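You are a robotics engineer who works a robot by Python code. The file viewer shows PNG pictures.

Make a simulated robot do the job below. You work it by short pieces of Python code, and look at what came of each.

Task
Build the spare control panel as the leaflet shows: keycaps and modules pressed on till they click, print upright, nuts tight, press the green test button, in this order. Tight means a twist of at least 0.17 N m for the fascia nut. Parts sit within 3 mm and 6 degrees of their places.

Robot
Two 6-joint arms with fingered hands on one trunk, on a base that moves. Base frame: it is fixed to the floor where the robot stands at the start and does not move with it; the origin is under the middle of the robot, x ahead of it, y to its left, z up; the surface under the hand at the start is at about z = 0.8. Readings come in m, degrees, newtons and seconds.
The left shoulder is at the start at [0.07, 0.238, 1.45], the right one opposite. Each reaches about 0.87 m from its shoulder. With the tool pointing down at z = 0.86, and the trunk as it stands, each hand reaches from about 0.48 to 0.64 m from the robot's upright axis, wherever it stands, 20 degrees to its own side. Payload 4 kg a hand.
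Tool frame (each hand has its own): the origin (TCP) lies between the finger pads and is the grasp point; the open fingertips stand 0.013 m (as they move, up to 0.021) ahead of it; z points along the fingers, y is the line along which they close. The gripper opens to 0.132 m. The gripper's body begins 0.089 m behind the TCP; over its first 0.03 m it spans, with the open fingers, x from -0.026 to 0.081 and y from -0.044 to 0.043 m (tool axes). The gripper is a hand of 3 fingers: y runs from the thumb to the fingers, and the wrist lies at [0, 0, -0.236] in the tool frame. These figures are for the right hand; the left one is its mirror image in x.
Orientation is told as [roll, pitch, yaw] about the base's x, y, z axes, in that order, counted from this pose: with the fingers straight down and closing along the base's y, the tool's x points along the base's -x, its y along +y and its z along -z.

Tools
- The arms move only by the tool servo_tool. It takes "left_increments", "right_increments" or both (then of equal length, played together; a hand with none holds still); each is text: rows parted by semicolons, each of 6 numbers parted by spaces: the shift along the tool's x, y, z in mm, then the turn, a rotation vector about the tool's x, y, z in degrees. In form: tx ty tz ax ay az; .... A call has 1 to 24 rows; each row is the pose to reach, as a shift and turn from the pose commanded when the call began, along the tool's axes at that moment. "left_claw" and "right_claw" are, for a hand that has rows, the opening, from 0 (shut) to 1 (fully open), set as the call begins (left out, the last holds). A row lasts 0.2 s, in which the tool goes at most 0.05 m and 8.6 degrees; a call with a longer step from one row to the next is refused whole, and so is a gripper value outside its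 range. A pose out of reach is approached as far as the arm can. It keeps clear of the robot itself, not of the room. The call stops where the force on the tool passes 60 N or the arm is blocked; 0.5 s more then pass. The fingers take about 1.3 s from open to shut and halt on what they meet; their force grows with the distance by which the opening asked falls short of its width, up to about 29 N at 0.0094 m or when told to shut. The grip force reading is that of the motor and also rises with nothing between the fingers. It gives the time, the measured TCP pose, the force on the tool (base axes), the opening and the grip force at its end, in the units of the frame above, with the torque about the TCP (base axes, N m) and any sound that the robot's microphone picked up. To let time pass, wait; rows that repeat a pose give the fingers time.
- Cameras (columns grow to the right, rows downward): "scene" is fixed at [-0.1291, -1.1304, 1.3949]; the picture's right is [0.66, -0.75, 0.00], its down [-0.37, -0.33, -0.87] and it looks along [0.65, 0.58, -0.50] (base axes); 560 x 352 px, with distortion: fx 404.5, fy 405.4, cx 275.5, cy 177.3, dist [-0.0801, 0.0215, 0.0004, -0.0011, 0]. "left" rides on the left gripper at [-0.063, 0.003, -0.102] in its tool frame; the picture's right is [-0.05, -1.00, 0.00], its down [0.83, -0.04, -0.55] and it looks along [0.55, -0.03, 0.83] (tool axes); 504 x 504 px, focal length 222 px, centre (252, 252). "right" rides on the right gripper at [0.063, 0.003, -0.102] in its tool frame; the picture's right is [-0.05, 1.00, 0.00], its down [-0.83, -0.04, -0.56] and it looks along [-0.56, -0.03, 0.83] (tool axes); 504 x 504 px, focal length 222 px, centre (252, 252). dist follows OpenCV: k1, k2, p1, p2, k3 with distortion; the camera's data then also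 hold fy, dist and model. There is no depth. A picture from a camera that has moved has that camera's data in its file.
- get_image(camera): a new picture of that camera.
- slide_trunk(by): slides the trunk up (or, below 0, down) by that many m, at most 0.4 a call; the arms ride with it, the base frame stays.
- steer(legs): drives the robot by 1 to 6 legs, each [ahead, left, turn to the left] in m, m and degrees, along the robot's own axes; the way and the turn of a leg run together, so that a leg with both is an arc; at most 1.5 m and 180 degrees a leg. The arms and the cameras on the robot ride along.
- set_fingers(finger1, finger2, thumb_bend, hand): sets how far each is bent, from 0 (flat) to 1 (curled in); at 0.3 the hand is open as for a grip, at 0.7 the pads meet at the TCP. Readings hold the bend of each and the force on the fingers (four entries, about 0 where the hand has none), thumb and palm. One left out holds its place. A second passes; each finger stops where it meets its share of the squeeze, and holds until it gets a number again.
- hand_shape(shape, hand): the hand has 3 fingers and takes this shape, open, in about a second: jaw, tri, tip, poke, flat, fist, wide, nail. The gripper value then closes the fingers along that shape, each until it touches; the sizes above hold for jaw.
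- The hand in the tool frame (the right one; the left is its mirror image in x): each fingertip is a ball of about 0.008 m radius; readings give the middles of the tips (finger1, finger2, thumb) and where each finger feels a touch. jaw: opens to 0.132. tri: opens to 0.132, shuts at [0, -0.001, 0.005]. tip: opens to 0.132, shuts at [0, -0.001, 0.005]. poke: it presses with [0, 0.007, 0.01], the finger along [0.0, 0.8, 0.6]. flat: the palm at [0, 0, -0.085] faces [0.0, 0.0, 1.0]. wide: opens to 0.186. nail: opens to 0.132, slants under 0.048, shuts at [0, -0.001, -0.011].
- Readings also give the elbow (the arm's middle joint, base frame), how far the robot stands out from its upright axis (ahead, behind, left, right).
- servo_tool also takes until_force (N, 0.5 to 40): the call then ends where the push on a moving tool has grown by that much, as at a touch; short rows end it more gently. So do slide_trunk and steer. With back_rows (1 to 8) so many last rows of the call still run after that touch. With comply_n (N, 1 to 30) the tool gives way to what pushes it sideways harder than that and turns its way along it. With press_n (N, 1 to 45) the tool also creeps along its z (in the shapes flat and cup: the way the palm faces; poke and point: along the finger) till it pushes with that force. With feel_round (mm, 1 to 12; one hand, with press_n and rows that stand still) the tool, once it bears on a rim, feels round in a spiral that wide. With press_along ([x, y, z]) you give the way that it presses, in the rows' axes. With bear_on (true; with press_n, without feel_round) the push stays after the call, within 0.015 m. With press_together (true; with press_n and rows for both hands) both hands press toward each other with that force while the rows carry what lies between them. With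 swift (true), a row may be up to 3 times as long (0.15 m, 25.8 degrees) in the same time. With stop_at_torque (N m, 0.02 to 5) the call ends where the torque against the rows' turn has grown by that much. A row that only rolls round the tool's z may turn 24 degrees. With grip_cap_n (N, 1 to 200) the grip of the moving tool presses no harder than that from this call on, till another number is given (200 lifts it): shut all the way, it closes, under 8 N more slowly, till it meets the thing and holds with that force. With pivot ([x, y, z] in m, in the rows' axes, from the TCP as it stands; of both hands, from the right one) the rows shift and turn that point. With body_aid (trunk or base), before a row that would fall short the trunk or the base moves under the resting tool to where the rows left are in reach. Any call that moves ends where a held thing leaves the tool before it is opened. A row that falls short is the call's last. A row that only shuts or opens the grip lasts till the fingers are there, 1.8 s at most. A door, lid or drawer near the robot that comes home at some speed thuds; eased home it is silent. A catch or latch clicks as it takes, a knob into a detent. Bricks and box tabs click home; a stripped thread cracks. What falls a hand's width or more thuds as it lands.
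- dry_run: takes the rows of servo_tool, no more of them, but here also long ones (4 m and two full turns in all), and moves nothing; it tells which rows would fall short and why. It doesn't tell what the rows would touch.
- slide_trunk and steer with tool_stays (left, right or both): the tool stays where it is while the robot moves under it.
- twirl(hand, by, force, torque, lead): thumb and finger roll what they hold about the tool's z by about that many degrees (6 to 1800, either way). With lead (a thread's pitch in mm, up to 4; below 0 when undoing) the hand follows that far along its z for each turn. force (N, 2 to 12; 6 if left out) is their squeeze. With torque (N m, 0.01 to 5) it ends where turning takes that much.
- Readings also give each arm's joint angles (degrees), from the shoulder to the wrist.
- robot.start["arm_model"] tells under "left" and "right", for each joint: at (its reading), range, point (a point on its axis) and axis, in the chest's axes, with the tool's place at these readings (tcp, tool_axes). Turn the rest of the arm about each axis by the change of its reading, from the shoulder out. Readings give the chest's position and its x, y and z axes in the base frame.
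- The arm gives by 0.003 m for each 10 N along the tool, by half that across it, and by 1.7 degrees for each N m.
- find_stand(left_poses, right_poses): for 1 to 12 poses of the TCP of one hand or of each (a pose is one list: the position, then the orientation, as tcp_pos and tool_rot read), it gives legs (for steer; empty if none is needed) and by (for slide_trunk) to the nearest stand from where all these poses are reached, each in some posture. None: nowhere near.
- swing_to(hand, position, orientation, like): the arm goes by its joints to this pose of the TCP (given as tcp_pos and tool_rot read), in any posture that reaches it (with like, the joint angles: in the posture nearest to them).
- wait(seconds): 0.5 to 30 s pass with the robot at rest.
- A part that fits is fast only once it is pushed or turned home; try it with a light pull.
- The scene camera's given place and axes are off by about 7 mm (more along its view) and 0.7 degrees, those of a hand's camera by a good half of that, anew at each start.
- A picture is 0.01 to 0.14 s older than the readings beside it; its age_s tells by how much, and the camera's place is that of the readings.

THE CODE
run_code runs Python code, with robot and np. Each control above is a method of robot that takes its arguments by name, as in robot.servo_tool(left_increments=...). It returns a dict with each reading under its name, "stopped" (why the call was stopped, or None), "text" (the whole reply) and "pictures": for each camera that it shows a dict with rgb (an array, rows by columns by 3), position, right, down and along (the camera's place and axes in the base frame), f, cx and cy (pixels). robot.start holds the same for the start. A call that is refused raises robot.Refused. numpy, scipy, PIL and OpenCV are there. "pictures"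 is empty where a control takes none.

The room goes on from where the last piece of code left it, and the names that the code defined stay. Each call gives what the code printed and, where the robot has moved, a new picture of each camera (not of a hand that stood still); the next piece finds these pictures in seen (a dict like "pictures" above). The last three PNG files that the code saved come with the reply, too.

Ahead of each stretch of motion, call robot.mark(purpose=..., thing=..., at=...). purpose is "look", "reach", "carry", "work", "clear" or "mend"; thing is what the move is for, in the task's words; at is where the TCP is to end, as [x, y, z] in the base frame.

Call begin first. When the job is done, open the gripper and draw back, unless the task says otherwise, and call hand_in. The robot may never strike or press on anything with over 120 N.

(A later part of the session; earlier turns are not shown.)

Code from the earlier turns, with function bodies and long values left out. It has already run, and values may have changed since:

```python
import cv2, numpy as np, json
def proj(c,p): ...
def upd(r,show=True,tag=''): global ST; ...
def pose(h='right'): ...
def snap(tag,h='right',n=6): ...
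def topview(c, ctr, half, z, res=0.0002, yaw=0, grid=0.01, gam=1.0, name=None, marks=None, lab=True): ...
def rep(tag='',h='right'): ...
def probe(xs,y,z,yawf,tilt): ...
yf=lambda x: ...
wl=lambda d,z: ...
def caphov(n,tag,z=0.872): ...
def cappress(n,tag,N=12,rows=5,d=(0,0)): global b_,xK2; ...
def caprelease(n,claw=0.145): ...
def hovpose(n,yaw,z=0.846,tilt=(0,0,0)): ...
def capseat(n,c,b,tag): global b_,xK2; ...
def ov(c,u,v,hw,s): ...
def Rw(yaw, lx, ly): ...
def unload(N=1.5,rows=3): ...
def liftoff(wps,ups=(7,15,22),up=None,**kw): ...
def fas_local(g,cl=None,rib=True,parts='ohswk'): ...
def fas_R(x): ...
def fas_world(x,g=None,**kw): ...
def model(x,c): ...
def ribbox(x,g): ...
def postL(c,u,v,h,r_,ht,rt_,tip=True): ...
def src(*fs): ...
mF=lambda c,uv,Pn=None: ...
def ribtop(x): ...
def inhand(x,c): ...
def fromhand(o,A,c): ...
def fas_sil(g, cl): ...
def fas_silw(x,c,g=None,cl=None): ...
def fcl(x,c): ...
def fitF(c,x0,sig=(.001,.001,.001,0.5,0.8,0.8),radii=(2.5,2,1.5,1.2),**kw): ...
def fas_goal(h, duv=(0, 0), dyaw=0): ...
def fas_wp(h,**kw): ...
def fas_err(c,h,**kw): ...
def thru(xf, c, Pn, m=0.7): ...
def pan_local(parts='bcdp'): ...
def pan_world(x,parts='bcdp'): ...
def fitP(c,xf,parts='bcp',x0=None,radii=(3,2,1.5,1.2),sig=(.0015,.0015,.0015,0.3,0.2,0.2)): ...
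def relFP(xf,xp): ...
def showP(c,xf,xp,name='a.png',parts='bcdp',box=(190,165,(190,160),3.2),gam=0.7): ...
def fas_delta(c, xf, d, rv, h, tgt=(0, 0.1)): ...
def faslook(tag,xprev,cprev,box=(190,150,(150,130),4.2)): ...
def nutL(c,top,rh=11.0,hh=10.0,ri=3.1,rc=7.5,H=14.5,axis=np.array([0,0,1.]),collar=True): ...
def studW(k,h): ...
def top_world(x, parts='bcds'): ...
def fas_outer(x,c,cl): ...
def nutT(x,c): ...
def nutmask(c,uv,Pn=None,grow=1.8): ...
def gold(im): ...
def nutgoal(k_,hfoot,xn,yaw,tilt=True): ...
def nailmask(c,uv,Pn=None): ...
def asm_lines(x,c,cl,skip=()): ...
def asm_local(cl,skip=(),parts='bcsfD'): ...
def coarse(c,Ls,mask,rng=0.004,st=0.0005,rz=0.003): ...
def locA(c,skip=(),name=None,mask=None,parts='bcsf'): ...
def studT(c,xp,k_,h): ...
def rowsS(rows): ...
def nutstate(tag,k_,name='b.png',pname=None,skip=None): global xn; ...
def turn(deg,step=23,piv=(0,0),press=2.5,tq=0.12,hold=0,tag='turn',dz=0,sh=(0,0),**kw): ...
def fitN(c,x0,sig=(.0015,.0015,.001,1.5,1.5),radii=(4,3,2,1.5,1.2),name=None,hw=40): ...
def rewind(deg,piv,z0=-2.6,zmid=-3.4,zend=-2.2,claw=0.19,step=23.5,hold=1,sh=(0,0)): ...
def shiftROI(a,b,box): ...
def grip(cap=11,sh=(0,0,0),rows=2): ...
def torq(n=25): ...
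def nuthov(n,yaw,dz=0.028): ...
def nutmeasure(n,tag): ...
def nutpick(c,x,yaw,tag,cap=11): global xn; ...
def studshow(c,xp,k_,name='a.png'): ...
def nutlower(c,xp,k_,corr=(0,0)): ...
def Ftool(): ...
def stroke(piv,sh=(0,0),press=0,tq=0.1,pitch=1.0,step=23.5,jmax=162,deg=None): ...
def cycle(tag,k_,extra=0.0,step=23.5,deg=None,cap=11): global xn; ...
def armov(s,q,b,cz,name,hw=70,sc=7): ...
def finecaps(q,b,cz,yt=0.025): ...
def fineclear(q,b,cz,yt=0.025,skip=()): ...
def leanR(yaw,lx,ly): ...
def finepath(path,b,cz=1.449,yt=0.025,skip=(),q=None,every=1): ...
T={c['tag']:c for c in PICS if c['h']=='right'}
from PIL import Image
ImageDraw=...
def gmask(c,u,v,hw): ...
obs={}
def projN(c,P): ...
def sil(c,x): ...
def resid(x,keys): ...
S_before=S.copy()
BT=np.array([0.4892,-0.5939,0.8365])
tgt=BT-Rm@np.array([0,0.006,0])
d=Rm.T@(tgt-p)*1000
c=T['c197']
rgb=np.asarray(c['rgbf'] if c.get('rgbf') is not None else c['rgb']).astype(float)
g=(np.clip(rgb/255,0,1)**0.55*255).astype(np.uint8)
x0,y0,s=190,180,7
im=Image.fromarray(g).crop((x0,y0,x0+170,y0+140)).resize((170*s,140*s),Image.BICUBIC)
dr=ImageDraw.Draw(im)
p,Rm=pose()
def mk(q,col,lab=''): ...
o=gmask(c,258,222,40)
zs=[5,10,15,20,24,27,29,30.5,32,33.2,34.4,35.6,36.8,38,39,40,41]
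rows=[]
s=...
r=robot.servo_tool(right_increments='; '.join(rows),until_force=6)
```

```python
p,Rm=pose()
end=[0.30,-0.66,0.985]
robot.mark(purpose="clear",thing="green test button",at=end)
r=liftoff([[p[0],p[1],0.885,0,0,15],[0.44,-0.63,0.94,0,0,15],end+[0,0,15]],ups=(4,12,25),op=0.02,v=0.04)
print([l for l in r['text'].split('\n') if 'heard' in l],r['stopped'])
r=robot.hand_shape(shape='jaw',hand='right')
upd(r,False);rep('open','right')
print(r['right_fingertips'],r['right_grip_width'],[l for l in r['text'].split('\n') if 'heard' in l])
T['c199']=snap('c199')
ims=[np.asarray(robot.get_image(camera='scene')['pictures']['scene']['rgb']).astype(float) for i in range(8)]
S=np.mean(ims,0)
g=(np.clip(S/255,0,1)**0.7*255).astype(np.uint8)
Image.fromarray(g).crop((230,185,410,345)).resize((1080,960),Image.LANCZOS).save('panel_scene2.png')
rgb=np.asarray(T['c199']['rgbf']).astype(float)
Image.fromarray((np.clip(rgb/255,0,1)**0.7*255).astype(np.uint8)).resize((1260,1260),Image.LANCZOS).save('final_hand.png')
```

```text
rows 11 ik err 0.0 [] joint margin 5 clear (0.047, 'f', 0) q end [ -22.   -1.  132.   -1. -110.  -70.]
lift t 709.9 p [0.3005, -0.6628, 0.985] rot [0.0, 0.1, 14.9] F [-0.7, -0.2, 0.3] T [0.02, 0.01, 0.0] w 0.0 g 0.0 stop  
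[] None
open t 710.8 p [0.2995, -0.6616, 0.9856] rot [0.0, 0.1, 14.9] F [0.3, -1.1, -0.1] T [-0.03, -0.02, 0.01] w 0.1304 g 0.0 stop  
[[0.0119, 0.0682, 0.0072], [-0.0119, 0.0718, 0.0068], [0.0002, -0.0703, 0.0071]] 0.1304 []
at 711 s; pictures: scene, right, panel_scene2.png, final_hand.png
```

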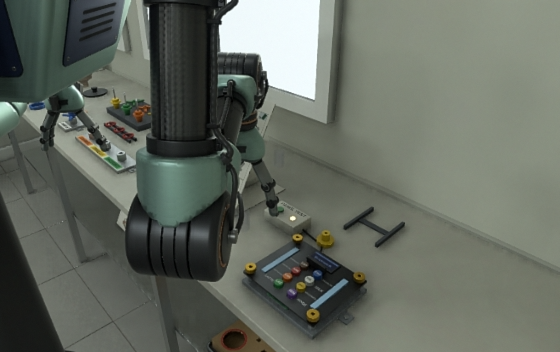

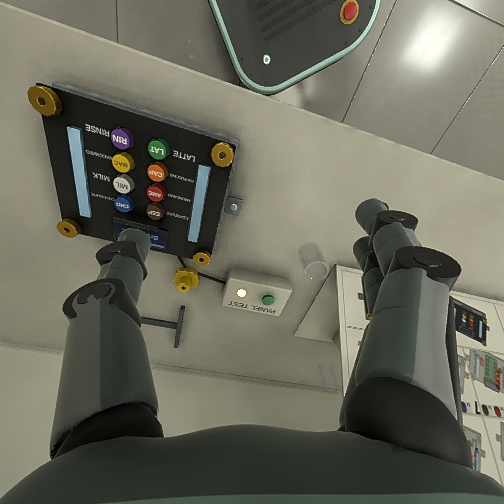

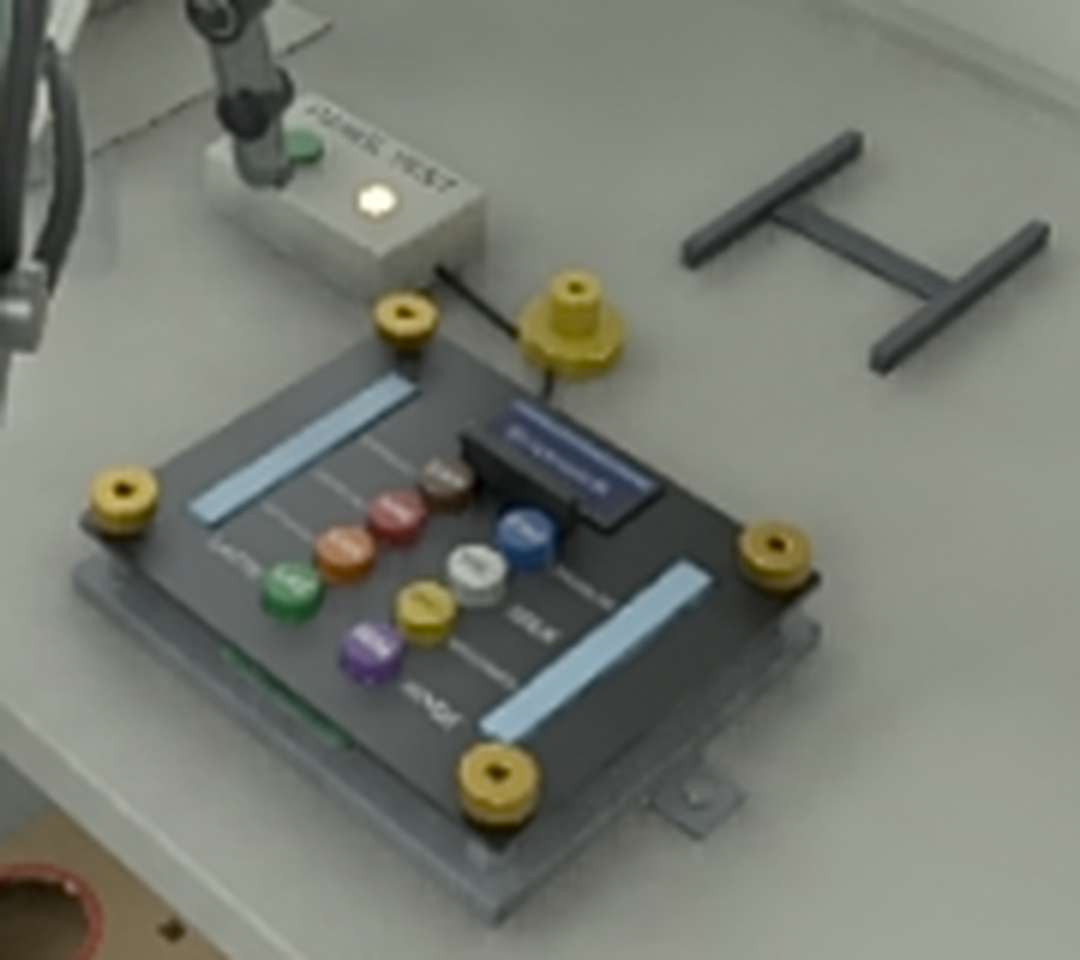

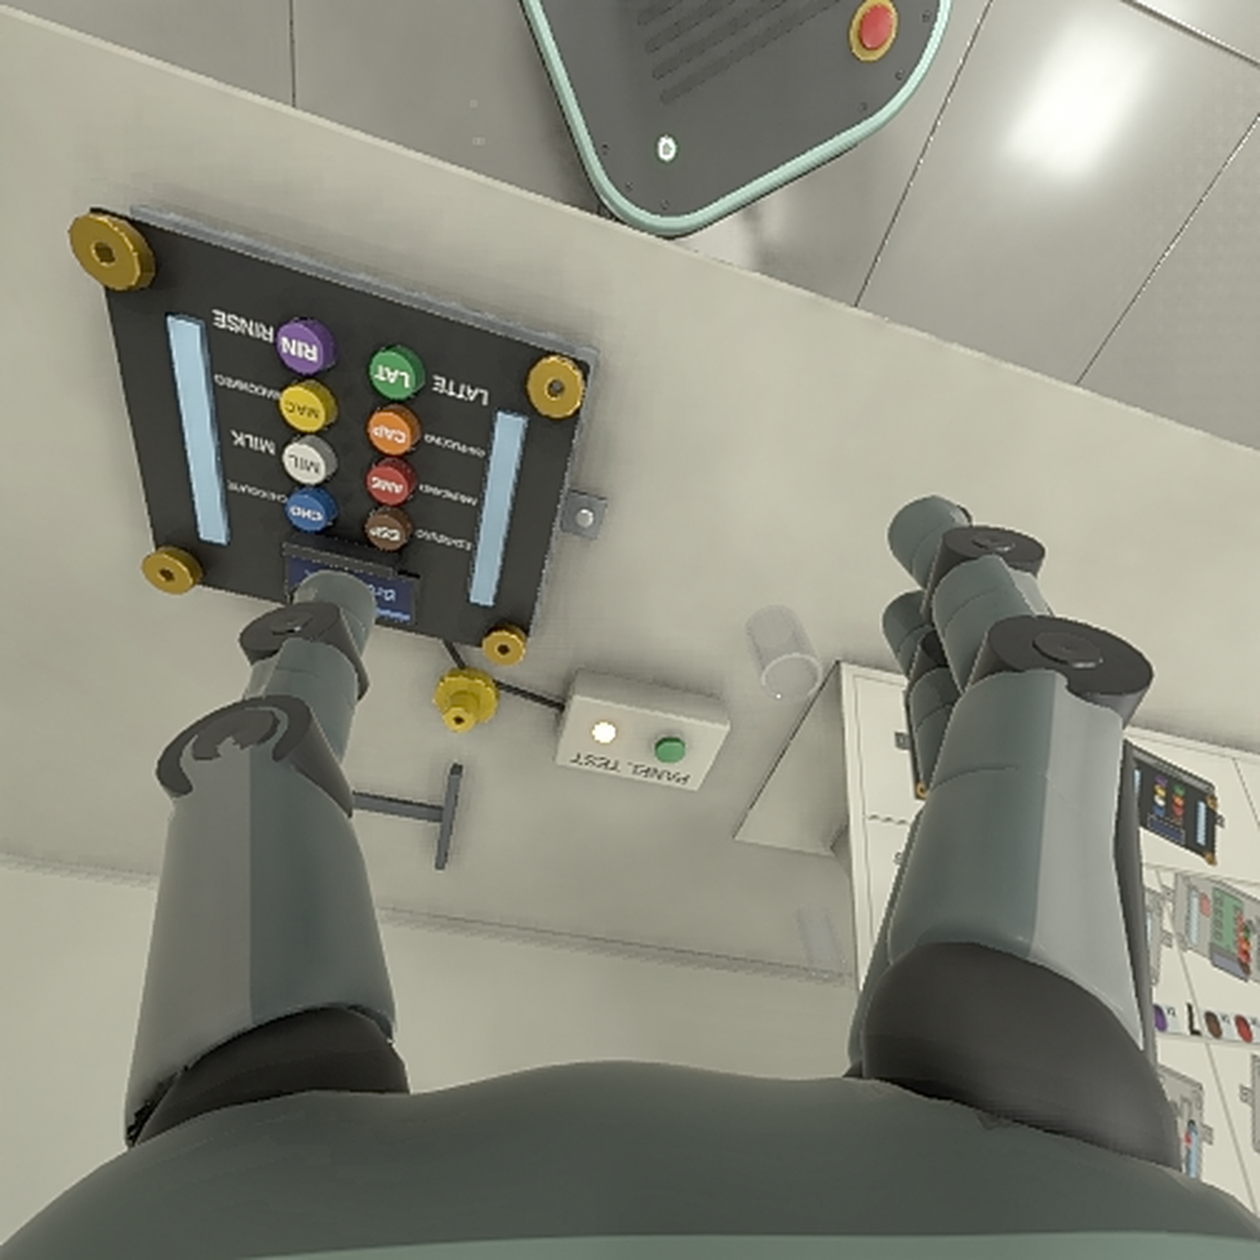

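```python
c=T['c199']
im=topview(c,[0.3453,-0.7802],0.115,0.845,res=0.00022,grid=1.0,gam=0.7,name='final_top.png',lab=False)
s0=np.asarray(robot.start['pictures']['scene']['rgb']).astype(np.uint8)
W=Image.new('RGB',(1120,1408))
W.paste(Image.fromarray(s0).resize((1120,704),Image.LANCZOS),(0,0))
W.paste(Image.fromarray(S_before.astype(np.uint8)).resize((1120,704),Image.LANCZOS),(0,704))
W.save('cmp.png')
```

```text
at 711 s; pictures: final_top.png, cmp.png
```

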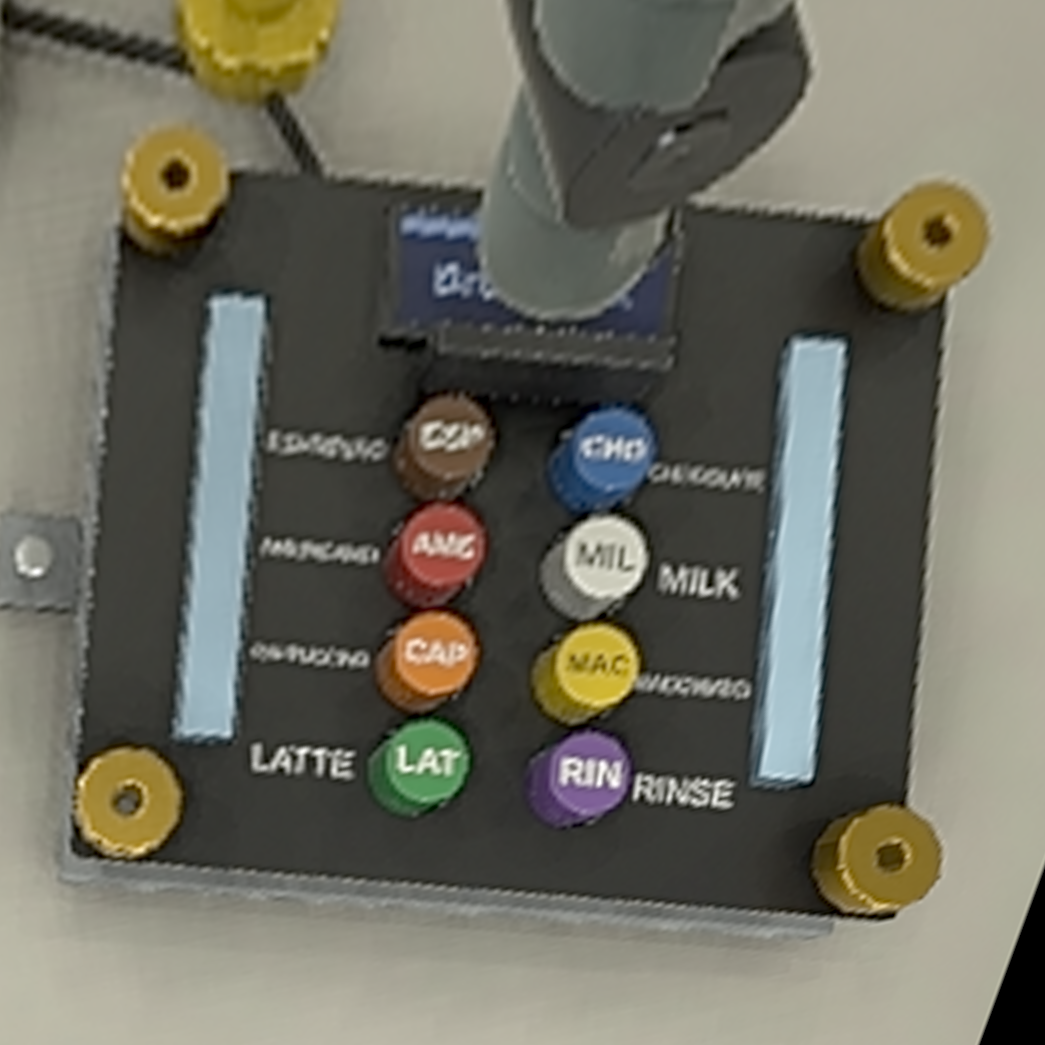

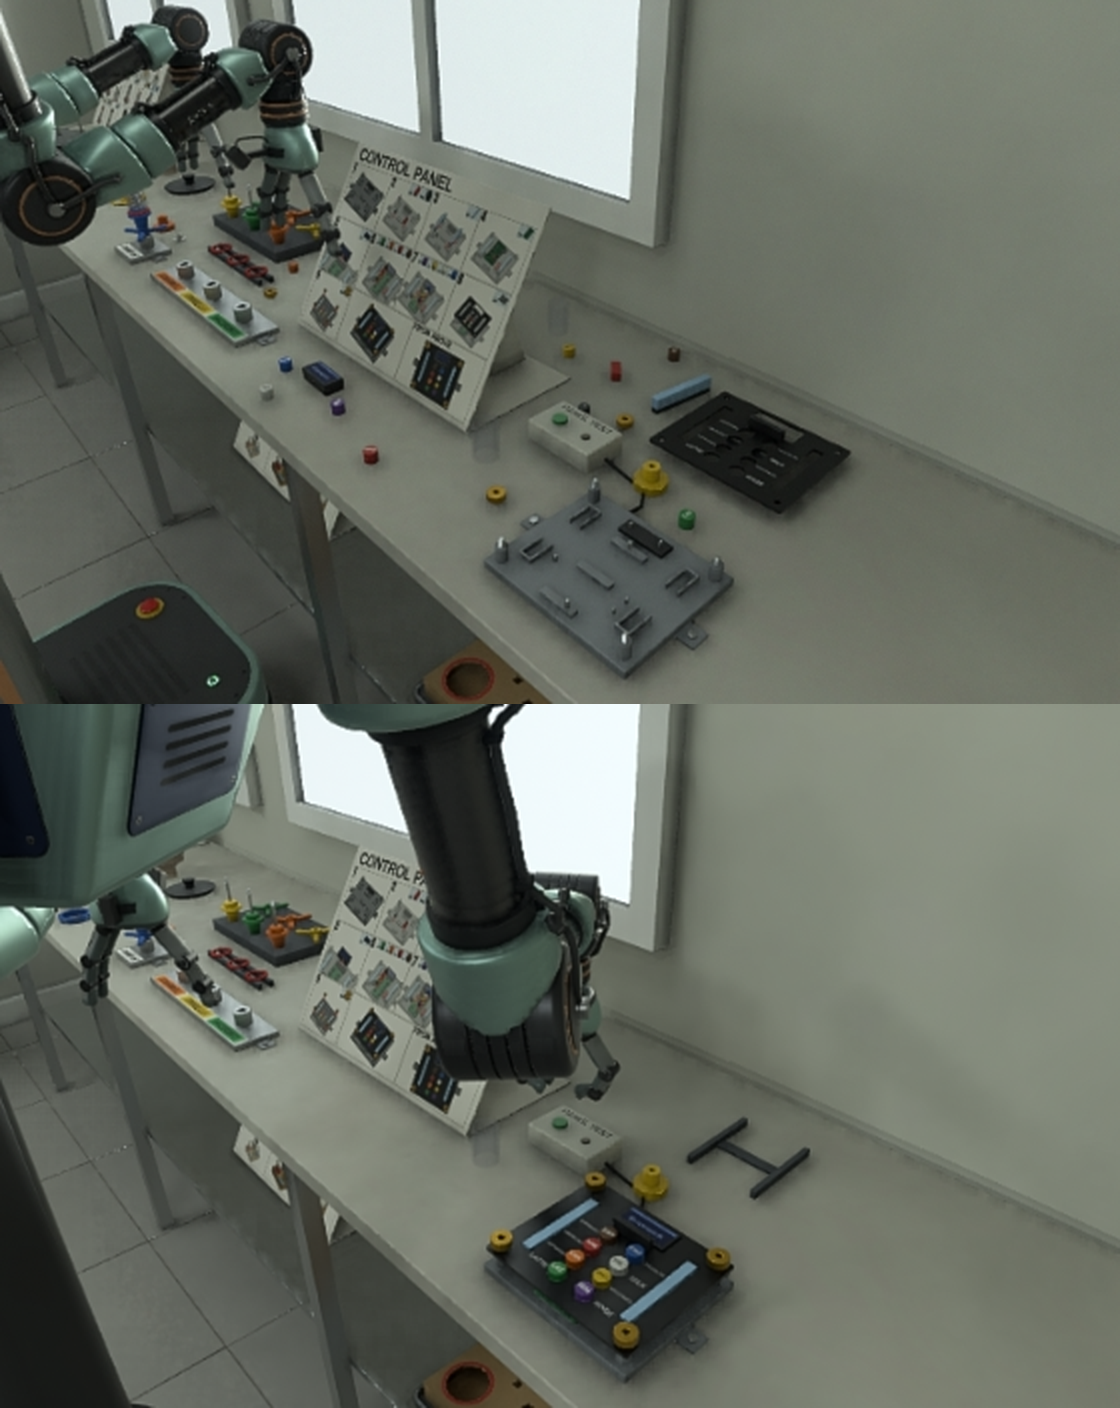

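Request:
hand_in()

```text
Handed in.
```

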